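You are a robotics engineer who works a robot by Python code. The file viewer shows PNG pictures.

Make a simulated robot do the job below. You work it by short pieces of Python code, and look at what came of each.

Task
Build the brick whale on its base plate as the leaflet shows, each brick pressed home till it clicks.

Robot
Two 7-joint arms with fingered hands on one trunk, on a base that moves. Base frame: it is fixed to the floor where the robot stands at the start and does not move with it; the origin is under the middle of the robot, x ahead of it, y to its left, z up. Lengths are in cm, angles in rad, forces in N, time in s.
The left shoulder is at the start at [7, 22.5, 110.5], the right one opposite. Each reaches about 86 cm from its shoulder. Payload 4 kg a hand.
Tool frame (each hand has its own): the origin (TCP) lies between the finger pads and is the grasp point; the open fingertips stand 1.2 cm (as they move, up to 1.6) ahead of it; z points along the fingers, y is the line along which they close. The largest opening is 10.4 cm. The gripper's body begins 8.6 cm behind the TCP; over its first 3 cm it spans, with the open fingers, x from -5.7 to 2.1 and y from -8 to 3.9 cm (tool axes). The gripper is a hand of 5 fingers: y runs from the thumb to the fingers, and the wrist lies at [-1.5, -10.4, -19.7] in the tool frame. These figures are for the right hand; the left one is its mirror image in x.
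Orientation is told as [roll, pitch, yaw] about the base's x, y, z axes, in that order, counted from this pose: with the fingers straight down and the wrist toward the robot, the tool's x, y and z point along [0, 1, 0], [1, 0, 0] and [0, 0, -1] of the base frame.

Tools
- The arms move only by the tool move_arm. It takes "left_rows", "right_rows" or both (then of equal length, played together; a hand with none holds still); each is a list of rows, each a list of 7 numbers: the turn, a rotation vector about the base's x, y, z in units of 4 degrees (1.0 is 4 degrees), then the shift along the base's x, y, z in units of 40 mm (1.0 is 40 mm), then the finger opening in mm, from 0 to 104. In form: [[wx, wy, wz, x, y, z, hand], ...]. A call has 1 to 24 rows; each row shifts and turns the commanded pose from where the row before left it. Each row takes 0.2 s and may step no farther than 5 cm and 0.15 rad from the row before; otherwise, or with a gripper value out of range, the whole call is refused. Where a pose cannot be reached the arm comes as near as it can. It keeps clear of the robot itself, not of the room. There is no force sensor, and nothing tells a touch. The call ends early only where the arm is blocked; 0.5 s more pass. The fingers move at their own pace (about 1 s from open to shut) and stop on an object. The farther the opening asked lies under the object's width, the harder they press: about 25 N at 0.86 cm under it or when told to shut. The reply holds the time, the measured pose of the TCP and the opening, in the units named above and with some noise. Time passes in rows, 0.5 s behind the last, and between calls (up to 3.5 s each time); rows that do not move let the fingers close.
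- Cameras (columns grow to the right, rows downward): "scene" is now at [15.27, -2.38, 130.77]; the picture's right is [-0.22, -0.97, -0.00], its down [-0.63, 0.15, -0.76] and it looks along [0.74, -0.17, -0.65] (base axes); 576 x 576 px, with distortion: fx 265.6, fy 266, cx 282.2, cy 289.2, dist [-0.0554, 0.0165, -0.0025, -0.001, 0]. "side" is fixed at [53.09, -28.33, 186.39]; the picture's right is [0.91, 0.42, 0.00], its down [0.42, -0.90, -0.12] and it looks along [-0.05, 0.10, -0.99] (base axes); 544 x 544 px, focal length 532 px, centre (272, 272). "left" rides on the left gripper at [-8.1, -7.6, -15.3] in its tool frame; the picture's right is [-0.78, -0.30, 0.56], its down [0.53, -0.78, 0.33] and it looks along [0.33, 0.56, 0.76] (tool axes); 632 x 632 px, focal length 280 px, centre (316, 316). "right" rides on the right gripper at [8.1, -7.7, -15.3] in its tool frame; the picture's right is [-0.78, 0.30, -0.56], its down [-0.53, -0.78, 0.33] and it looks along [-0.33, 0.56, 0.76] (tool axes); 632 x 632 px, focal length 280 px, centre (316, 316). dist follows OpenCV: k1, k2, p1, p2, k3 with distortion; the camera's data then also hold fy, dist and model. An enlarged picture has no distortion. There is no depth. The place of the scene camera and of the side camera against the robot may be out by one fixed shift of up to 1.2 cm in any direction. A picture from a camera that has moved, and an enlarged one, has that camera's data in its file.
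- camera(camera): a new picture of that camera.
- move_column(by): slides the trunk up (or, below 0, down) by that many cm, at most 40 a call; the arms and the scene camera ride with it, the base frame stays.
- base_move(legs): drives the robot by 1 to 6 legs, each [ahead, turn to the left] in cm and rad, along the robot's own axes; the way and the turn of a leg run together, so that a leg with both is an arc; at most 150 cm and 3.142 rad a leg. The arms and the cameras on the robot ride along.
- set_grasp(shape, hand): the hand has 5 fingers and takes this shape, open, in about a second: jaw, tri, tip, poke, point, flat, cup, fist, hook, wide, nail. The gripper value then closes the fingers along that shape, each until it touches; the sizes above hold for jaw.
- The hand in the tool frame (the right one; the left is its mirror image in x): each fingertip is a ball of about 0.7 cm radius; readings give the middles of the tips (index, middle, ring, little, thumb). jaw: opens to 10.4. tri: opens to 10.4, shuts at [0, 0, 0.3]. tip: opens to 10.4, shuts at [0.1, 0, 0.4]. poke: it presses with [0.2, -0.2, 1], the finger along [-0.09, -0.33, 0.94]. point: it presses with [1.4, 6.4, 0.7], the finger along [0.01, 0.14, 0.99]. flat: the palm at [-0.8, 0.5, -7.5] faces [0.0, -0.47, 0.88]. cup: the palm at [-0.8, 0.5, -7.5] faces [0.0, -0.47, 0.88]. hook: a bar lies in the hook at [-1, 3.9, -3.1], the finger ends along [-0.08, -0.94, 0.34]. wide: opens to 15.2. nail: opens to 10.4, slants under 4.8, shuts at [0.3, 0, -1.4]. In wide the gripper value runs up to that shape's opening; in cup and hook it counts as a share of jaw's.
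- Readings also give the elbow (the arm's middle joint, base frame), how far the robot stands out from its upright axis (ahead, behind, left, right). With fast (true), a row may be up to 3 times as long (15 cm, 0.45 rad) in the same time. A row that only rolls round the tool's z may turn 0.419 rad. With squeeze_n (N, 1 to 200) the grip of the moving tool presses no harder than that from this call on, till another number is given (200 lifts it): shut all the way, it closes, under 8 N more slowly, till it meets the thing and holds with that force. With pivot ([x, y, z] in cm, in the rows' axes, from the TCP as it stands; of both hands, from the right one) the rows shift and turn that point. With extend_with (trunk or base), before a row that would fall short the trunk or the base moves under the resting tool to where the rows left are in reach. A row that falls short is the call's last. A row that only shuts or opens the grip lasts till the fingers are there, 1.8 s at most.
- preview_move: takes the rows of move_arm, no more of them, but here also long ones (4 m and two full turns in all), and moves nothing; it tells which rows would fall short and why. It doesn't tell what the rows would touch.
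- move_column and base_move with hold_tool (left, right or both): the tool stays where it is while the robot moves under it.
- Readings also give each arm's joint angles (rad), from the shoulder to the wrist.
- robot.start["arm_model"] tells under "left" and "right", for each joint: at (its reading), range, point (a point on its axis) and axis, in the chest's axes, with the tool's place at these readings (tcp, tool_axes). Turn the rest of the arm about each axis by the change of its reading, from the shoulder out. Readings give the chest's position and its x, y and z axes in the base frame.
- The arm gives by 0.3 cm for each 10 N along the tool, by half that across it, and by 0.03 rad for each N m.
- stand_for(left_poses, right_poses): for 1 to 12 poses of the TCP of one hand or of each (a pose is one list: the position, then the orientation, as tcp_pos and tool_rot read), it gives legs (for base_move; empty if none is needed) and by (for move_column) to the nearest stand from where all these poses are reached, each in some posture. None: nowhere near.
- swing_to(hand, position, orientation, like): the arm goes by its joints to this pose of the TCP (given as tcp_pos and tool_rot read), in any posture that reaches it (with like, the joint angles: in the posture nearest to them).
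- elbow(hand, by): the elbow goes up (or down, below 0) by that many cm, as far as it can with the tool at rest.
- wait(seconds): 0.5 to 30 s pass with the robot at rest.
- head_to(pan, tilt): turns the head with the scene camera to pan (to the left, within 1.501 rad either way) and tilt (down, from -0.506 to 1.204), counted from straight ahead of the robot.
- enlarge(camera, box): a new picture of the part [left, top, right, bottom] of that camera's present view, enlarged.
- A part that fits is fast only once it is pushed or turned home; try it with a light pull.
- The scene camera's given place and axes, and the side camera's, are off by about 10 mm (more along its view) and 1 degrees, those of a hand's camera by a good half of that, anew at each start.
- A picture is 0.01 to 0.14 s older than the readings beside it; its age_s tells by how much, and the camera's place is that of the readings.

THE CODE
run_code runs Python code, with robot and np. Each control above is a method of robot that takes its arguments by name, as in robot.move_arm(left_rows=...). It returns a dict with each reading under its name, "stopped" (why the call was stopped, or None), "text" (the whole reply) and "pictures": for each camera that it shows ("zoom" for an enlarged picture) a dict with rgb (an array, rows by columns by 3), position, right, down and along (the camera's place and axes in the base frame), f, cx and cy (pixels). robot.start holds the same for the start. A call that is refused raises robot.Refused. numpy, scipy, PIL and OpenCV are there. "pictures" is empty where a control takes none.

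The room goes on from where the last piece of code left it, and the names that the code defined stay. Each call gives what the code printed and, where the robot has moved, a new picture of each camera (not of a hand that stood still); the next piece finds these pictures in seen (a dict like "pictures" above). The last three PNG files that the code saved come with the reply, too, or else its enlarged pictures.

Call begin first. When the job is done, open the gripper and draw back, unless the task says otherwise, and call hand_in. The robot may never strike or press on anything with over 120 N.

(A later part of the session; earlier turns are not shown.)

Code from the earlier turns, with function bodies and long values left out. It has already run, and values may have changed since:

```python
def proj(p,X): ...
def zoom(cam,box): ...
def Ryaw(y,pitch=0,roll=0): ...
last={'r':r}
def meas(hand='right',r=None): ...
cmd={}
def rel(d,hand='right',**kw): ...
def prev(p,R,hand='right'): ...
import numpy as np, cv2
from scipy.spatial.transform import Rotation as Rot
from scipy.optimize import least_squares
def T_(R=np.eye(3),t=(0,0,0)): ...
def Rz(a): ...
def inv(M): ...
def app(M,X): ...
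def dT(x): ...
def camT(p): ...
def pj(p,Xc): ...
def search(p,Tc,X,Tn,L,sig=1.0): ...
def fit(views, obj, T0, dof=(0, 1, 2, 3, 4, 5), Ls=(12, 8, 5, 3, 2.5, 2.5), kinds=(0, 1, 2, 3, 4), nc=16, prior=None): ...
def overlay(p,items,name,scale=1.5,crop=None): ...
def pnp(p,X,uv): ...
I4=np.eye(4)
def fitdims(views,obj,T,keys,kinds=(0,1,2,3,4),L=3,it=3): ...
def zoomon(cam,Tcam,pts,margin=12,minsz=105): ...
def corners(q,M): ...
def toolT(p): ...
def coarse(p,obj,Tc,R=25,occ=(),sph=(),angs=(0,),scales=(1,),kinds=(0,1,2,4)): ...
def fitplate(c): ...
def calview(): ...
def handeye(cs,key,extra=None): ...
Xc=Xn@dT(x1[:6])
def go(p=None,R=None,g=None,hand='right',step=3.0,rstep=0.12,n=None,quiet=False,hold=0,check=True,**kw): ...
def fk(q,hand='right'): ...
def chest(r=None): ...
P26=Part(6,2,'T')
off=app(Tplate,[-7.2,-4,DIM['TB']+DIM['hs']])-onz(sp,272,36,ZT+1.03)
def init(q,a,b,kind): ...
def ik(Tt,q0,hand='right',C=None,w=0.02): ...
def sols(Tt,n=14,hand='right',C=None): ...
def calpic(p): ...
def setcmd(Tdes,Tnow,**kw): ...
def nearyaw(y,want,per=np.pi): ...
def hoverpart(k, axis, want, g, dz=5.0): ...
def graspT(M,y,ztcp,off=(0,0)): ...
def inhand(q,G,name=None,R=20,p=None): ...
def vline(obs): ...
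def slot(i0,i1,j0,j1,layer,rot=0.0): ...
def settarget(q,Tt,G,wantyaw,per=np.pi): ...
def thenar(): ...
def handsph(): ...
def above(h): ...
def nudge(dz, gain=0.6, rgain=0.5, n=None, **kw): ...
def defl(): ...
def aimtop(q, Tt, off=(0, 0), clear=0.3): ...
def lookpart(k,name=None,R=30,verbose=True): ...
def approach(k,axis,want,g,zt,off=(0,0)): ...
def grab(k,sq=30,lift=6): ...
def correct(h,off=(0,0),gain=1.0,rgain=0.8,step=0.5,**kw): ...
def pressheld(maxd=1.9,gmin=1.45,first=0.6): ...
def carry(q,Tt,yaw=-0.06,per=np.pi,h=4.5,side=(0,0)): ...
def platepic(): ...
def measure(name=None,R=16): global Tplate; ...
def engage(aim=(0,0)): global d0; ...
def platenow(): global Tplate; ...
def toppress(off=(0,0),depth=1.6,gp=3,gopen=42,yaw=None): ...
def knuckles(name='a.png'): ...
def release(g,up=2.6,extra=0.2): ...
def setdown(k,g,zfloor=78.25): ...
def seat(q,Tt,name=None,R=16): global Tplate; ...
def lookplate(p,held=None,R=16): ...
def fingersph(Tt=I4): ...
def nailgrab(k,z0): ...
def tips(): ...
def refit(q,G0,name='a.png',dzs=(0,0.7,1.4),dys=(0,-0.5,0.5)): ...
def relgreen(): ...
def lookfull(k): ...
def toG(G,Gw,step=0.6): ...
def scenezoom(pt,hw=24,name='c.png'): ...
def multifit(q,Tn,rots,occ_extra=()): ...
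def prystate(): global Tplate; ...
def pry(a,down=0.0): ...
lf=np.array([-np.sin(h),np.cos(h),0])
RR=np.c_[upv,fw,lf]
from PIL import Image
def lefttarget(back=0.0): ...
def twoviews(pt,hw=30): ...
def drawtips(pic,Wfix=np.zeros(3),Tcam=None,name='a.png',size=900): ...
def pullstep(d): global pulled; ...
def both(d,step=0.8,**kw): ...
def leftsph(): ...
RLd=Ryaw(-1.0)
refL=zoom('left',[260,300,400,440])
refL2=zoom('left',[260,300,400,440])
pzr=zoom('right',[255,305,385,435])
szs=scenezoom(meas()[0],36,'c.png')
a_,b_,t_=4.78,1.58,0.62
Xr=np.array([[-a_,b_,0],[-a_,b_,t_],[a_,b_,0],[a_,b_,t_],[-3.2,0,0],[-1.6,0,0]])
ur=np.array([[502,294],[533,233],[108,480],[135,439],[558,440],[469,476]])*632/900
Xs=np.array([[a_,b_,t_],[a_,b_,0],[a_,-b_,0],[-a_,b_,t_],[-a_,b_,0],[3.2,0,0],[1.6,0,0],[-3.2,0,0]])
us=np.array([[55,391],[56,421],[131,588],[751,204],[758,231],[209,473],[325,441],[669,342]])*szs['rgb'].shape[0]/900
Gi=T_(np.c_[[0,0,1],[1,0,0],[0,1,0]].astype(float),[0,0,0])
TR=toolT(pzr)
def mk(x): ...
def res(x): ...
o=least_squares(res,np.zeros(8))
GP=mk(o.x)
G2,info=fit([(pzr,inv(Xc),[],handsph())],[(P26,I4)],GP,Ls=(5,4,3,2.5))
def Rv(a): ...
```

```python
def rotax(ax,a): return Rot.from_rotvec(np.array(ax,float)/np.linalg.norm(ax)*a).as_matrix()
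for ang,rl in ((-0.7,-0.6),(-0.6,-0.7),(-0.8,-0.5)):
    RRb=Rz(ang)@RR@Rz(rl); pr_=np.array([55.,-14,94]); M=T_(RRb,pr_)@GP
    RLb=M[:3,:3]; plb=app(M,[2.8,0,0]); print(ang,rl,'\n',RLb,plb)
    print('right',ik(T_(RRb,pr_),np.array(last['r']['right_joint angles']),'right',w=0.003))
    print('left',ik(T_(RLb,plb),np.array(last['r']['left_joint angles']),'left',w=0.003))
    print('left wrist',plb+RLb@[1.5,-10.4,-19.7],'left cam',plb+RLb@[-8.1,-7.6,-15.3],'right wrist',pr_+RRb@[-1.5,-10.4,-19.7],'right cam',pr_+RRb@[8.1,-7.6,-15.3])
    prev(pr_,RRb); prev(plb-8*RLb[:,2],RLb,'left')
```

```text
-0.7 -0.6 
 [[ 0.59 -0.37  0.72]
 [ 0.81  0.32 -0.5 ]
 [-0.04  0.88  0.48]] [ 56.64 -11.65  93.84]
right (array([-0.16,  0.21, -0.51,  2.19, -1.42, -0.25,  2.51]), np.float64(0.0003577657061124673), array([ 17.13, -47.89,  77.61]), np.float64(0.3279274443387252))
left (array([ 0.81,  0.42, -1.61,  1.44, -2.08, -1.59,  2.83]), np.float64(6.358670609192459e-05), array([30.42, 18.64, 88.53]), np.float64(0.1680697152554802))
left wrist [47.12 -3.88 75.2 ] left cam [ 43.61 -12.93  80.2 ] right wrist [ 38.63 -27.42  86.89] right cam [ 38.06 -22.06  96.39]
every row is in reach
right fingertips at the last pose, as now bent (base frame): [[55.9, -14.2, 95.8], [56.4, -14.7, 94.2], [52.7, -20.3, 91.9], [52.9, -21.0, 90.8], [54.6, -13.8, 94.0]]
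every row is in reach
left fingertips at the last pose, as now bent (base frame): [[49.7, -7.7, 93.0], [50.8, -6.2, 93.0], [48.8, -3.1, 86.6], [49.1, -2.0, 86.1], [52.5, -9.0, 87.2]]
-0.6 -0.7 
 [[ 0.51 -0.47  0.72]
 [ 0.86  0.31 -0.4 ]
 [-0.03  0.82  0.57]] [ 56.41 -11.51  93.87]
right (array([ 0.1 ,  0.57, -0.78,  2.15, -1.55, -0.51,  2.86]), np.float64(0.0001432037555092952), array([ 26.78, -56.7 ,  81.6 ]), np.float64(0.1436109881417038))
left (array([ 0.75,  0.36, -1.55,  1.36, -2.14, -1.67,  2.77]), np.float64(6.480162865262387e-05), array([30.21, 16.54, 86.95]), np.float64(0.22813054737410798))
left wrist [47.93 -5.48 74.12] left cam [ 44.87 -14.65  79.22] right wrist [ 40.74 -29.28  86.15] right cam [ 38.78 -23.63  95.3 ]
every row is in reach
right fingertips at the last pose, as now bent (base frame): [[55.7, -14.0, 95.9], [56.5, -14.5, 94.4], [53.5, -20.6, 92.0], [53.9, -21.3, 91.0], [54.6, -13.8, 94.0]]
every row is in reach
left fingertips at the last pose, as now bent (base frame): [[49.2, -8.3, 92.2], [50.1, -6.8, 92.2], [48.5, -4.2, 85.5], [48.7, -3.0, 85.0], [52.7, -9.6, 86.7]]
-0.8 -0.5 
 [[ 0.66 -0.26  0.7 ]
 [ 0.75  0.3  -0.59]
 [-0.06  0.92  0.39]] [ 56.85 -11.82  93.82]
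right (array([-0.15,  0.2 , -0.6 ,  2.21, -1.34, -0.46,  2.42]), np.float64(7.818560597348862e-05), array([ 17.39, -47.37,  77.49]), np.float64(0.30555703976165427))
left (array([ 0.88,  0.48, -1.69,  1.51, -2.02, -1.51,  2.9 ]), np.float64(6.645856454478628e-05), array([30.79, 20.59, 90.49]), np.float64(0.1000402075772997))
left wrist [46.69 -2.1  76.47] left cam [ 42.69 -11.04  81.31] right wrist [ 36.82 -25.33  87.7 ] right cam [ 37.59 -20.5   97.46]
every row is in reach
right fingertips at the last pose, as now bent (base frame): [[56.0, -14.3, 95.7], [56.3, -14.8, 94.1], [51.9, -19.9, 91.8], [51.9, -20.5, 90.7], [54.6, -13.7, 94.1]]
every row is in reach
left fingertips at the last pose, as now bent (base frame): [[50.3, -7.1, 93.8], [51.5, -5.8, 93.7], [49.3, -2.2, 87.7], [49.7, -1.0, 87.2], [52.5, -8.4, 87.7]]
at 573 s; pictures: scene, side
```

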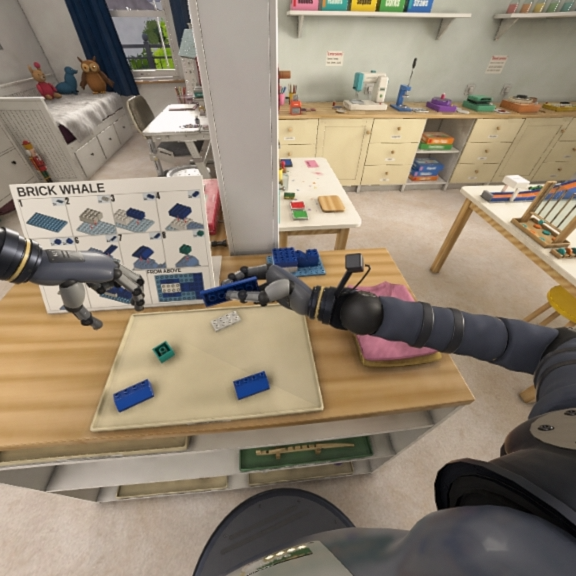

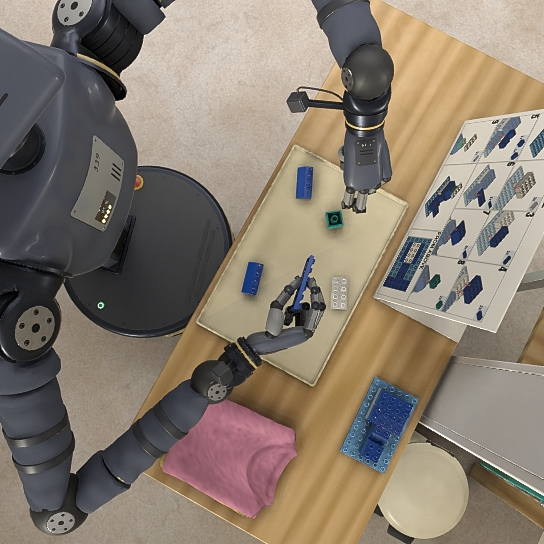

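```python
for ang,rl in ((-0.7,0.6),(-0.6,0.7),(-0.8,0.5)):
    RRb=Rz(ang)@RR@Rz(rl); pr_=np.array([56.,-15,94]); M=T_(RRb,pr_)@GP
    RLb=M[:3,:3]; plb=app(M,[2.8,0,0]); print(ang,rl,'\n',RLb,plb)
    print('right',ik(T_(RRb,pr_),np.array(last['r']['right_joint angles']),'right',w=0.003))
    print('left',ik(T_(RLb,plb),np.array(last['r']['left_joint angles']),'left',w=0.003))
    print('left wrist',plb+RLb@[1.5,-10.4,-19.7],'left cam',plb+RLb@[-8.1,-7.6,-15.3],'right wrist',pr_+RRb@[-1.5,-10.4,-19.7],'right cam',pr_+RRb@[8.1,-7.6,-15.3])
    prev(pr_,RRb); prev(plb-7*RLb[:,2],RLb,'left')
```

```text
-0.7 0.6 
 [[ 0.49  0.61  0.63]
 [ 0.86 -0.23 -0.45]
 [-0.13  0.76 -0.64]] [ 57.35 -12.49  93.68]
right (array([ 0.1 ,  0.23, -0.57,  2.44, -0.15, -1.23,  2.44]), np.float64(0.0025084332779350413), array([ 25.38, -46.87,  77.89]), np.float64(0.0721366344351897))
left (array([ 1.2 ,  0.8 , -1.61,  2.26, -0.38, -0.76,  1.74]), np.float64(0.0006013011841122921), array([ 28.79,  29.1 , 101.  ]), np.float64(0.25443872541079715))
left wrist [39.41  0.   98.2 ] left cam [ 39.21 -10.91  98.75] right wrist [ 38.15 -27.59  98.63] right cam [ 47.05 -27.52 104.98]
every row is in reach
right fingertips at the last pose, as now bent (base frame): [[57.7, -15.6, 94.0], [56.5, -15.2, 92.7], [51.2, -19.9, 92.4], [50.3, -19.9, 91.5], [55.7, -14.8, 94.6]]
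every row is in reach
left fingertips at the last pose, as now bent (base frame): [[55.0, -11.2, 100.4], [55.9, -9.6, 100.2], [50.5, -4.7, 100.9], [50.6, -3.4, 101.0], [51.3, -8.9, 95.4]]
-0.6 0.7 
 [[ 0.39  0.7   0.61]
 [ 0.91 -0.2  -0.36]
 [-0.13  0.69 -0.71]] [ 57.07 -12.36  93.69]
right (array([ 0.21,  0.41, -0.58,  2.44,  0.09, -1.23,  2.59]), np.float64(0.00023978517868388245), array([ 29.69, -51.55,  80.22]), np.float64(0.07361016875600823))
left (array([ 1.29,  0.75, -1.65,  2.31, -0.18, -0.96,  1.66]), np.float64(0.0015625511633975174), array([ 30.86,  28.11, 102.75]), np.float64(0.20542434272346233))
left wrist [ 38.48  -1.94 100.36] left cam [ 39.39 -12.83 100.39] right wrist [ 39.97 -29.51  99.55] right cam [ 49.36 -28.79 105.09]
every row is in reach
right fingertips at the last pose, as now bent (base frame): [[57.7, -15.4, 93.8], [56.4, -15.1, 92.7], [51.6, -20.3, 92.6], [50.5, -20.4, 91.8], [55.7, -14.9, 94.6]]
left hand would fall short: row 4 (row 4: the arm would meet the robot's body; short by 0.4 cm and 0.035 rad; another posture of the arm reaches the last pose; with extend_with the robot looks for a place from which the rows are in reach)
left fingertips at the last pose, as now bent (base frame): [[55.2, -11.6, 100.7], [55.9, -9.9, 100.5], [50.2, -5.6, 101.9], [50.1, -4.3, 102.0], [50.8, -9.5, 96.1]]
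-0.8 0.5 
 [[ 0.58  0.52  0.63]
 [ 0.8  -0.24 -0.54]
 [-0.13  0.82 -0.56]] [ 57.62 -12.66  93.68]
right (array([-0.  ,  0.09, -0.59,  2.42, -0.4 , -1.17,  2.34]), np.float64(0.00031734699591314246), array([ 21.25, -42.81,  76.96]), np.float64(0.09193759864729989))
left (array([ 0.93,  0.82, -1.35,  2.19, -0.53, -0.5 ,  1.71]), np.float64(0.00016384478481323056), array([25.52, 28.89, 95.88]), np.float64(0.3263492400359871))
left wrist [40.73  1.76 96.  ] left cam [39.38 -9.03 97.06] right wrist [ 36.64 -25.51  97.67] right cam [ 44.95 -25.94 104.75]
every row is in reach
right fingertips at the last pose, as now bent (base frame): [[57.6, -15.8, 94.2], [56.6, -15.3, 92.8], [50.9, -19.5, 92.2], [50.0, -19.5, 91.3], [55.7, -14.8, 94.5]]
every row is in reach
left fingertips at the last pose, as now bent (base frame): [[54.8, -10.7, 100.1], [55.9, -9.3, 99.9], [51.0, -3.8, 99.8], [51.2, -2.5, 99.9], [51.8, -8.4, 94.7]]
at 573 s; pictures: scene, side
```

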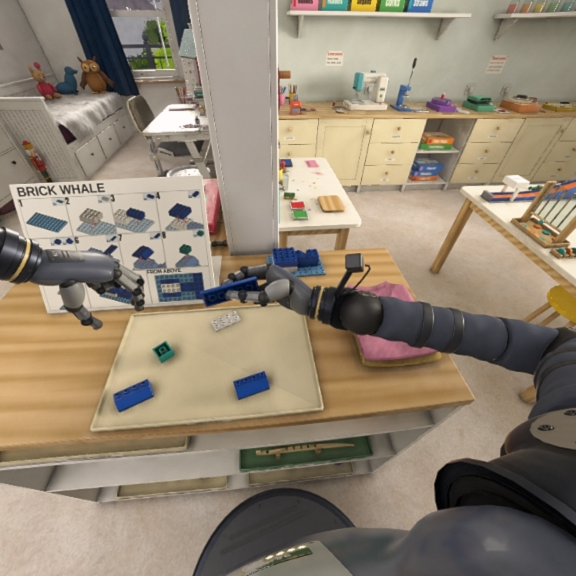

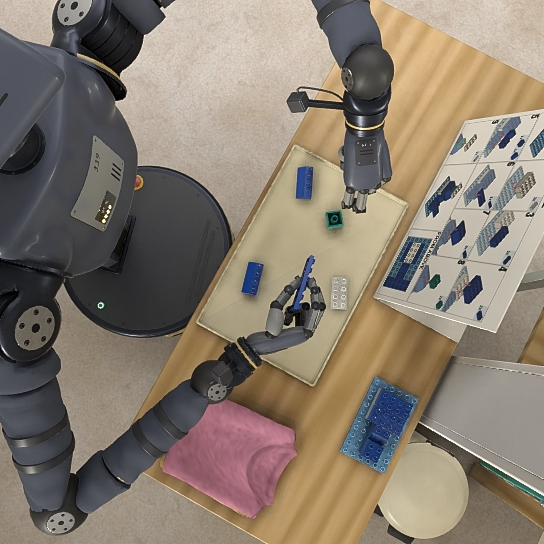

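```python
RRb=Rz(-0.8)@RR@Rz(0.5); pr_=np.array([58.,-15.5,94])
Ra=cmd['right']['R'].copy(); pa=cmd['right']['p'].copy(); w_=Rot.from_matrix(RRb@Ra.T).as_rotvec()
for f in (0.5,1.0):
    r=go(pa*(1-f)+f*pr_,Rot.from_rotvec(f*w_).as_matrix()@Ra,rstep=0.08); print(r['right_elbow'],r['right_joint angles']); tips()
def flatfit(name=None):
    global GP
    p=zoom('right',[255,305,385,435]); G2,info=fit([(p,inv(Xc),[],handsph())],[(P26,I4)],GP,Ls=(12,9,7,5,4,3,2.5))
    # fix the depth along the view with the thumb tip, which sits in the middle tube
    d=G2[:3,3]-Xc[:3,3]; d/=np.linalg.norm(d); ref=np.array([0.02,-0.04,0.07]); G2[:3,3]+=0.8*((ref-G2[:3,3])@d)*d
    print(G2[:3],info); GP=G2
    if name: overlay(p,[([(P26,I4)],inv(Xc)@G2,[],'red')],name,scale=1.3)
    return toolT(p)@G2
M_=flatfit('a.png')
r=go(app(M_,[2.8,0,-6]),M_[:3,:3],g=48,hand='left',step=2,rstep=0.1); print(r['left_elbow'],r['left_joint angles'])
```

```text
right cmd [ 56.3 -16.6  95. ] err [-0.27 -0.12  0.09] rerr [ 2.  1. -8.] w 1.3
[29.74, -60.87, 85.52] [0.199, 0.733, -0.651, 2.377, -0.08, -0.672, 2.576]
w 1.3 [[0.86, 1.6, 0.42], [-0.92, 1.29, 0.17], [0.13, -0.45, 0.1]]
right cmd [ 58.  -15.5  94. ] err [-0.14 -0.17  0.15] rerr [-4.  4. -7.] w 1.3
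[28.69, -48.78, 78.79] [0.197, 0.321, -0.702, 2.391, -0.344, -1.269, 2.618]
w 1.3 [[0.86, 1.6, 0.42], [-0.92, 1.29, 0.17], [0.13, -0.45, 0.1]]
[[-0.12  0.99 -0.13  0.05]
 [ 0.07  0.13  0.99 -0.09]
 [ 0.99  0.11 -0.08  0.12]] {'n': 138, 'inl': 0.87, 'rms': 0.18}
left cmd [ 55.83 -10.1   97.24] err [ 0.28 -0.13  0.06] rerr [ 1.  3. -3.] w 4.8
[29.61, 29.53, 115.31] [1.862, 0.796, -2.271, 2.297, -0.728, -0.817, 2.435]
at 579 s; pictures: scene, right, left, side, a.png
```

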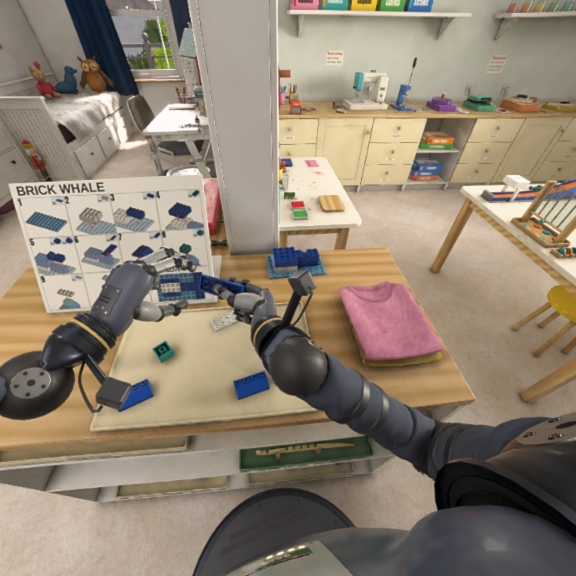

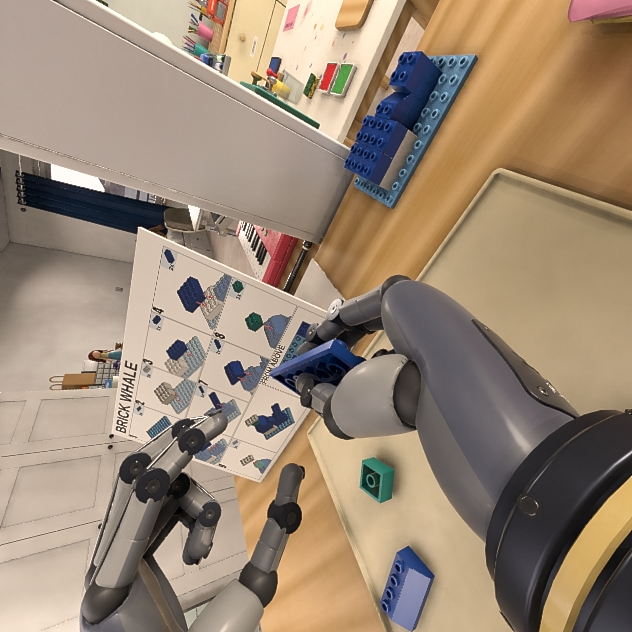

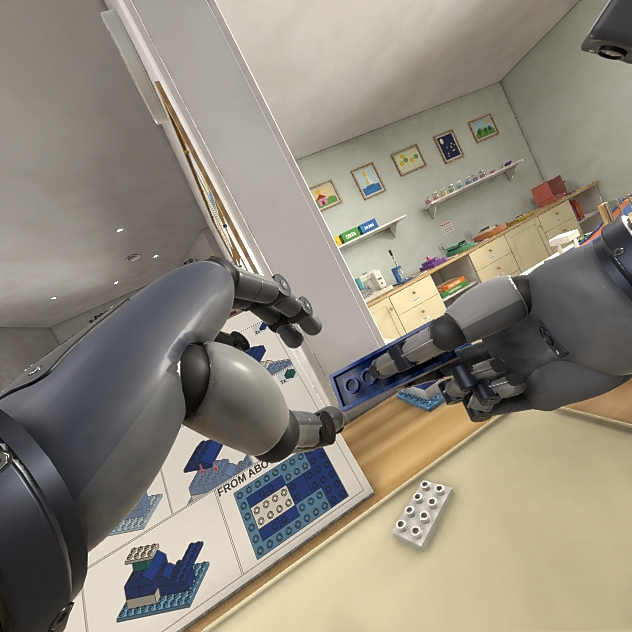

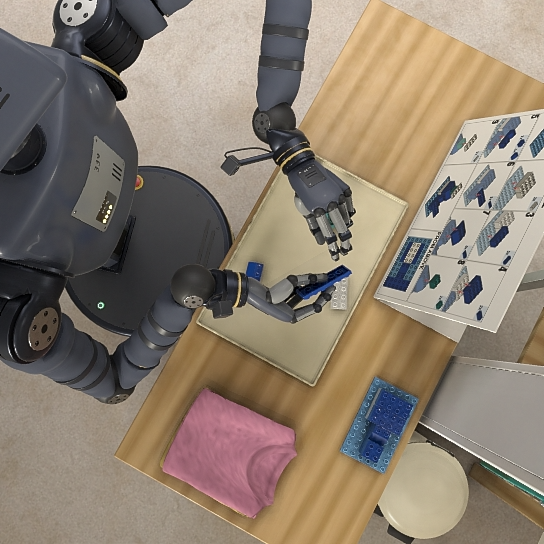

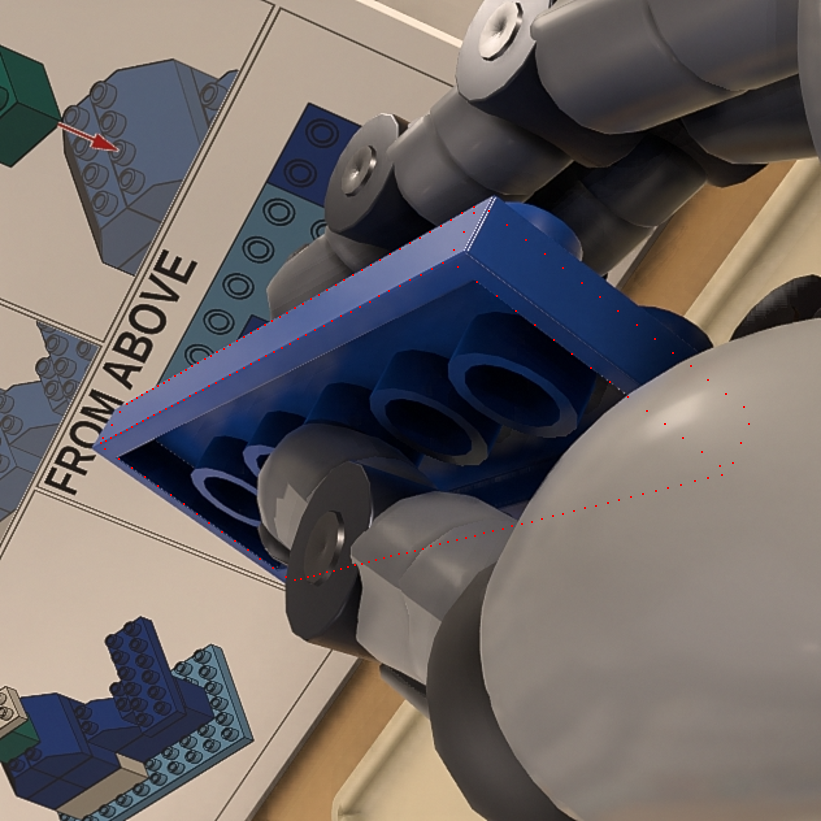

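```python
def flatfit(name=None):
    global GP
    p=zoom('right',[255,305,385,435]); best=None
    for ax in (0,0.035,0.07):
        for ay in (0,-0.03,0.03):
            G0=T_(Rot.from_rotvec([ax,ay,0]).as_matrix()@GP[:3,:3],GP[:3,3])
            G2,info=fit([(p,inv(Xc),[],handsph())],[(P26,I4)],G0,Ls=(9,6,4,3,2.5)); sc=info['inl']-0.1*info['rms']-0.15*np.linalg.norm(G2[:3,3]-[0.02,-0.04,0.07])
            if best is None or sc>best[0]: best=(sc,G2,info)
    _,G2,info=best; raw=G2[:3,3].copy()
    if name: overlay(p,[([(P26,I4)],inv(Xc)@G2,[],'red')],name,scale=1.3)
    d=G2[:3,3]-Xc[:3,3]; d/=np.linalg.norm(d); ref=np.array([0.02,-0.04,0.07]); G2[:3,3]+=0.7*((ref-G2[:3,3])@d)*d
    print(G2[:3],raw,info); GP=G2
    return toolT(p)@G2
M_=flatfit('a.png')
def ltarget(back): return app(M_,[2.8,0,0.31-0.33-back])
eL=meas('left')[0]-cmd['left']['p']
r=go(ltarget(2.0)-0.7*eL,M_[:3,:3],g=46,hand='left',step=1,rstep=0.05)
print('left TCP in plate frame',app(inv(M_),meas('left')[0]))
pl_=zoom('left',[250,280,430,460]); Image.fromarray(pl_['rgb']).resize((900,900),Image.BICUBIC).save('b.png')
pr2=zoom('right',[200,310,380,490]); drawtips(pr2,Tcam=toolT(pr2)@Xc,name='c.png')
```

```text
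[[-0.08  0.99 -0.1   0.02]
 [ 0.06  0.1   0.99 -0.1 ]
 [ 0.99  0.08 -0.07  0.11]] [ 0.01 -0.09  0.13] {'n': 136, 'inl': 0.95, 'rms': 0.25}
left cmd [ 58.04 -12.1   94.91] err [ 0.19 -0.25 -0.15] rerr [-2.  6.  0.] w 4.58
left TCP in plate frame [ 2.69 -0.11 -1.83]
at 580 s; pictures: scene, left, side, a.png, b.png, c.png
```

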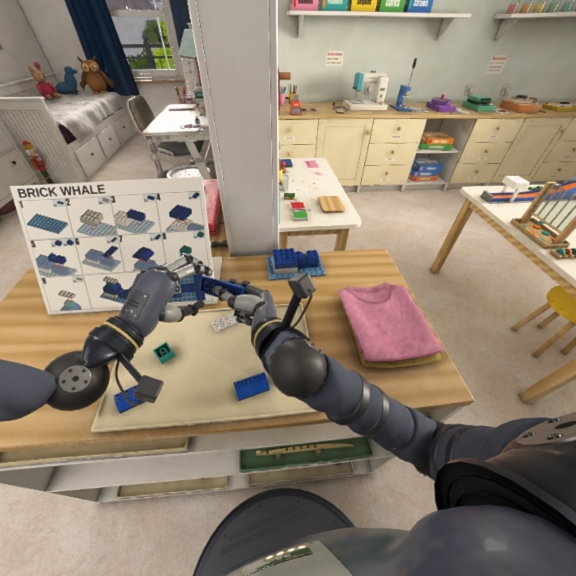

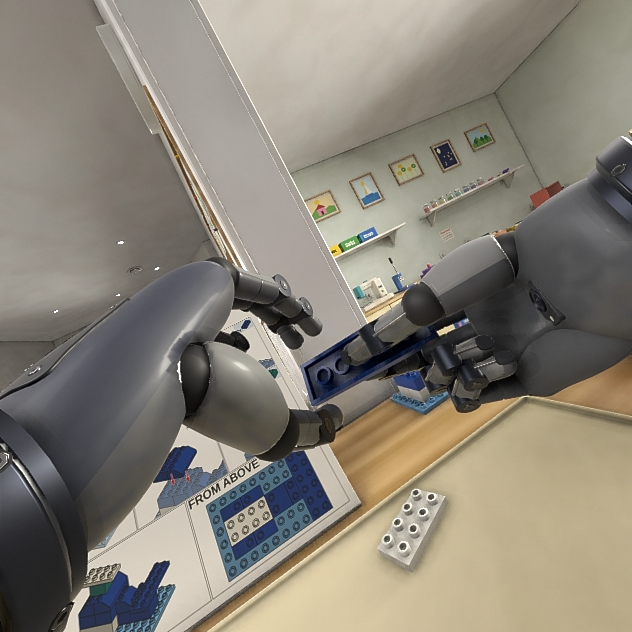

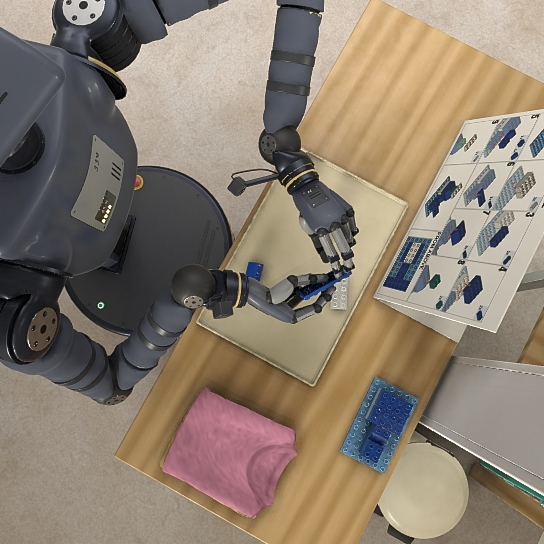

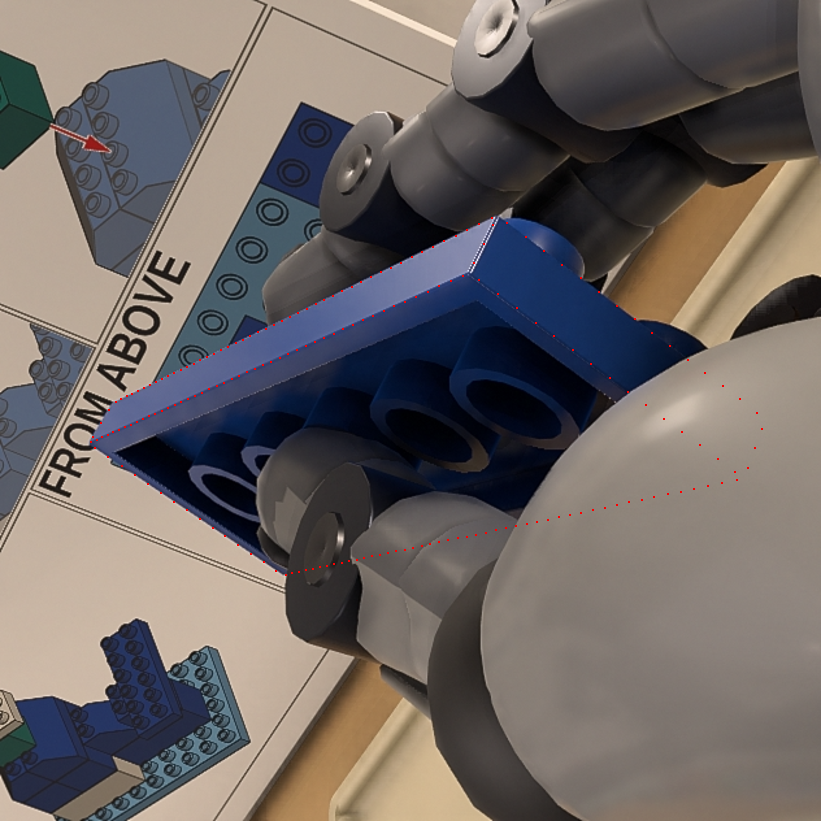

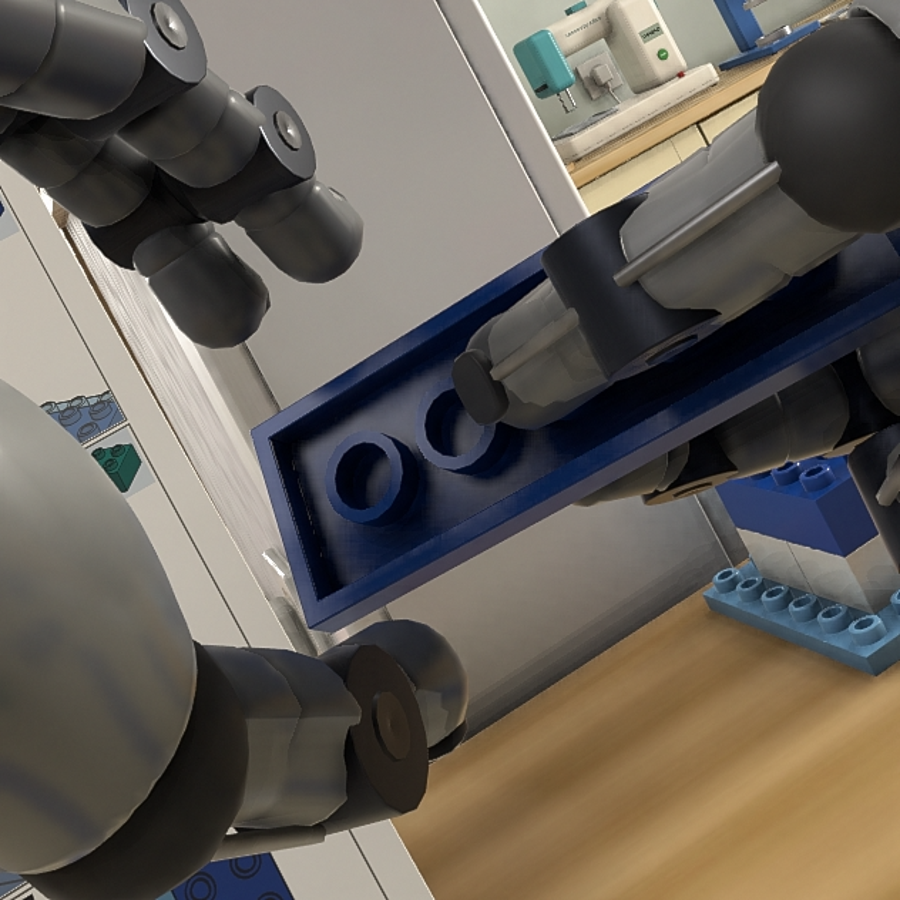

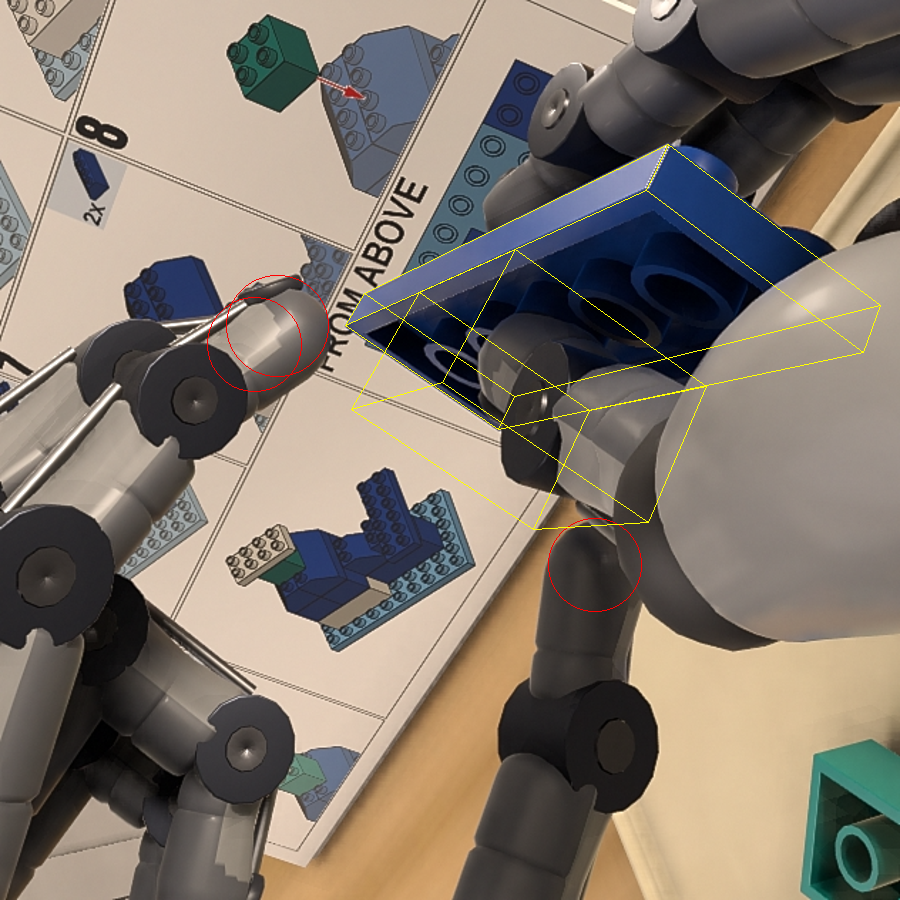

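```python
def servoL(target,R_,g=None,n=2):
    for i in range(n):
        e=target-meas('left')[0]
        if i and np.linalg.norm(e)<0.12: break
        go(cmd['left']['p']+e*(1 if i==0 else 0.7),R_,g=g,hand='left',step=0.6,rstep=0.04,quiet=True)
M_=flatfit()
servoL(app(M_,[2.8,0.1,0.04]),M_[:3,:3],g=41)
M_=flatfit()
lp,lR=meas('left'); print('left tips in plate frame',[app(inv(M_),lp+lR@np.array(last['r']['left_fingertips'][i])) for i in (0,1,4)])
pl_=zoom('left',[250,280,430,460]); Image.fromarray(pl_['rgb']).resize((900,900),Image.BICUBIC).save('b.png')
pr2=zoom('right',[220,310,380,470]); drawtips(pr2,Tcam=toolT(pr2)@Xc,name='c.png')
sp=robot.camera(camera='side')['pictures']['side']; uv=proj(sp,lp-off)[0]; a=zoom('side',[uv[0]-30,uv[1]-30,uv[0]+30,uv[1]+30]); Image.fromarray(a['rgb']).resize((800,800),Image.BICUBIC).save('a.png')
```

```text
[[-0.08  0.99 -0.1   0.03]
 [ 0.06  0.11  0.99 -0.1 ]
 [ 0.99  0.08 -0.07  0.1 ]] [ 0.04 -0.1   0.09] {'n': 137, 'inl': 0.96, 'rms': 0.26}
[[-0.08  0.99 -0.11  0.04]
 [ 0.05  0.11  0.99 -0.09]
 [ 0.99  0.08 -0.06  0.08]] [ 0.05 -0.11  0.05] {'n': 137, 'inl': 0.95, 'rms': 0.24}
left tips in plate frame [array([2.15, 2.93, 0.41]), array([4.01, 3.  , 0.42]), array([ 3.09, -2.75,  0.32])]
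at 582 s; pictures: scene, left, side, b.png, c.png, a.png
```

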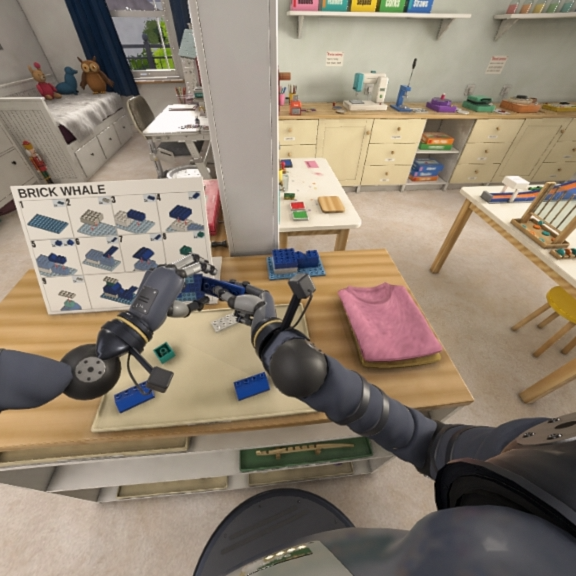

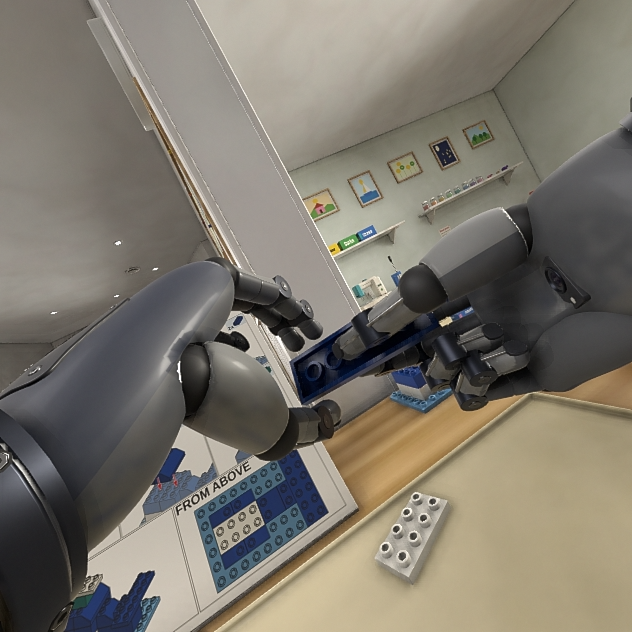

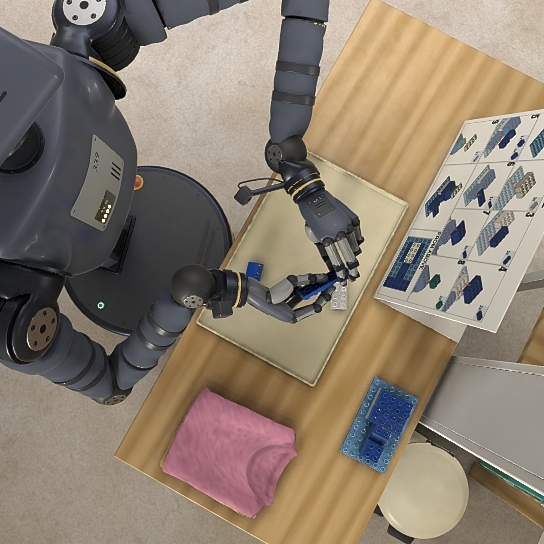

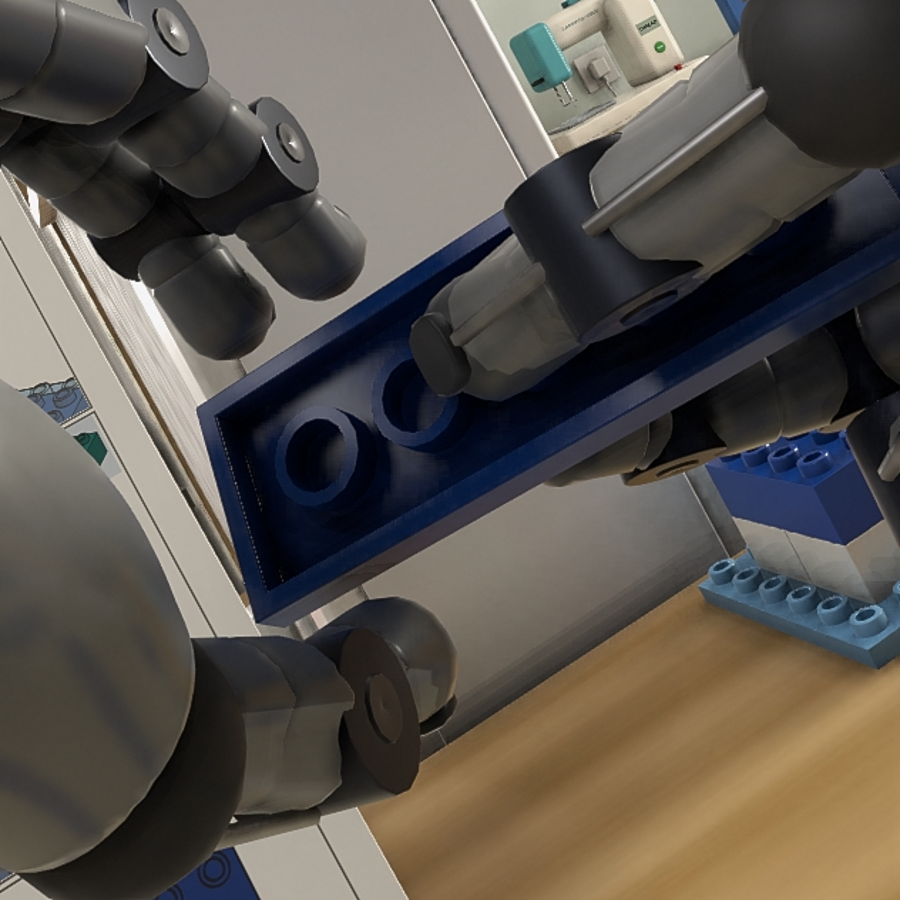

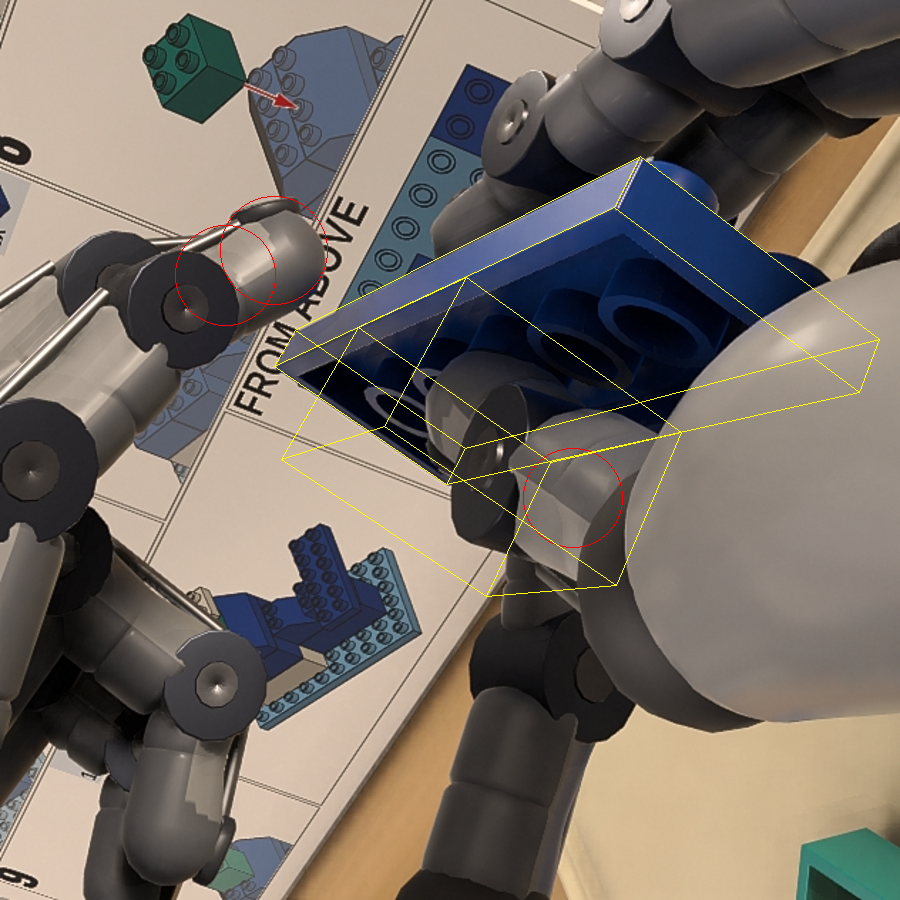

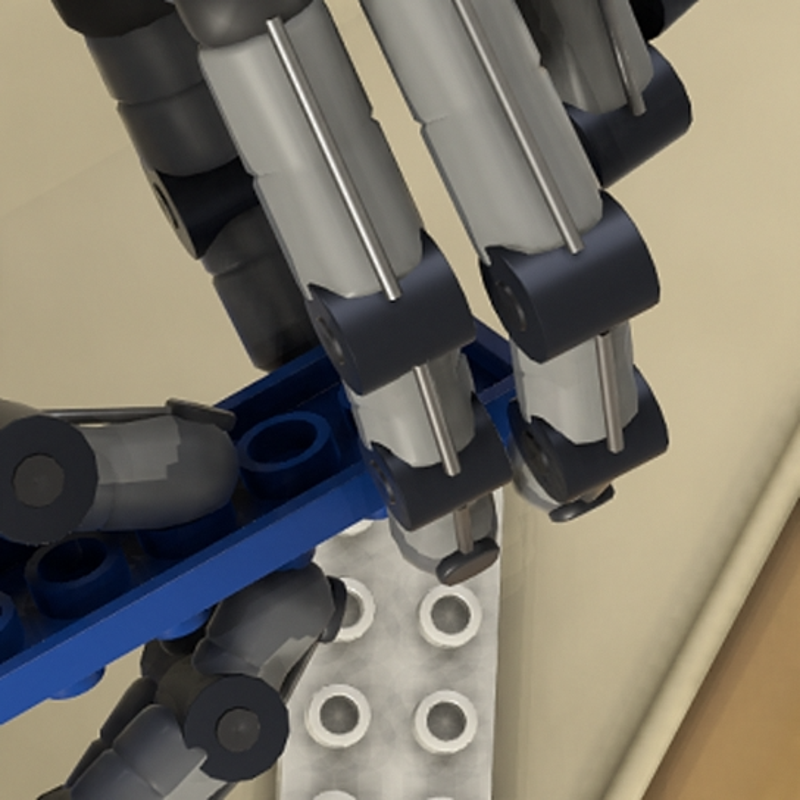

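```python
rel(-0.4*M_[:3,0],hand='left',quiet=True)
r=go(g=0,hand='left',squeeze_n=16,hold=4); print(r['left_fingertips'])
M_=flatfit()
lp,lR=meas('left'); print('left tips in plate frame',[app(inv(M_),lp+lR@np.array(last['r']['left_fingertips'][i])) for i in (0,1,4)])
pl_=zoom('left',[250,280,430,460]); Image.fromarray(pl_['rgb']).resize((900,900),Image.BICUBIC).save('b.png')
pr2=zoom('right',[220,310,380,470]); Image.fromarray(pr2['rgb']).resize((900,900),Image.BICUBIC).save('c.png')
sz=scenezoom(lp,24,'a.png')
```

```text
left cmd [ 59.26 -13.41  93.95] err [ 0.09 -0.09 -0.08] rerr [ 4.  2. -5.] w 2.69
[[-0.8, 2.0, 0.41], [0.9, 1.98, 0.37], [2.48, -0.61, -6.55], [3.58, -0.77, -6.96], [0.15, -2.17, 0.35]]
[[-0.13  0.98 -0.15  0.1 ]
 [ 0.03  0.15  0.99 -0.15]
 [ 0.99  0.12 -0.05 -0.05]] [ 0.27 -0.3  -0.38] {'n': 139, 'inl': 0.81, 'rms': 0.41}
left tips in plate frame [array([1.75, 2.09, 0.4 ]), array([3.45, 2.16, 0.4 ]), array([ 2.92, -2.02,  0.53])]
at 585 s; pictures: scene, left, side, b.png, c.png, a.png
```

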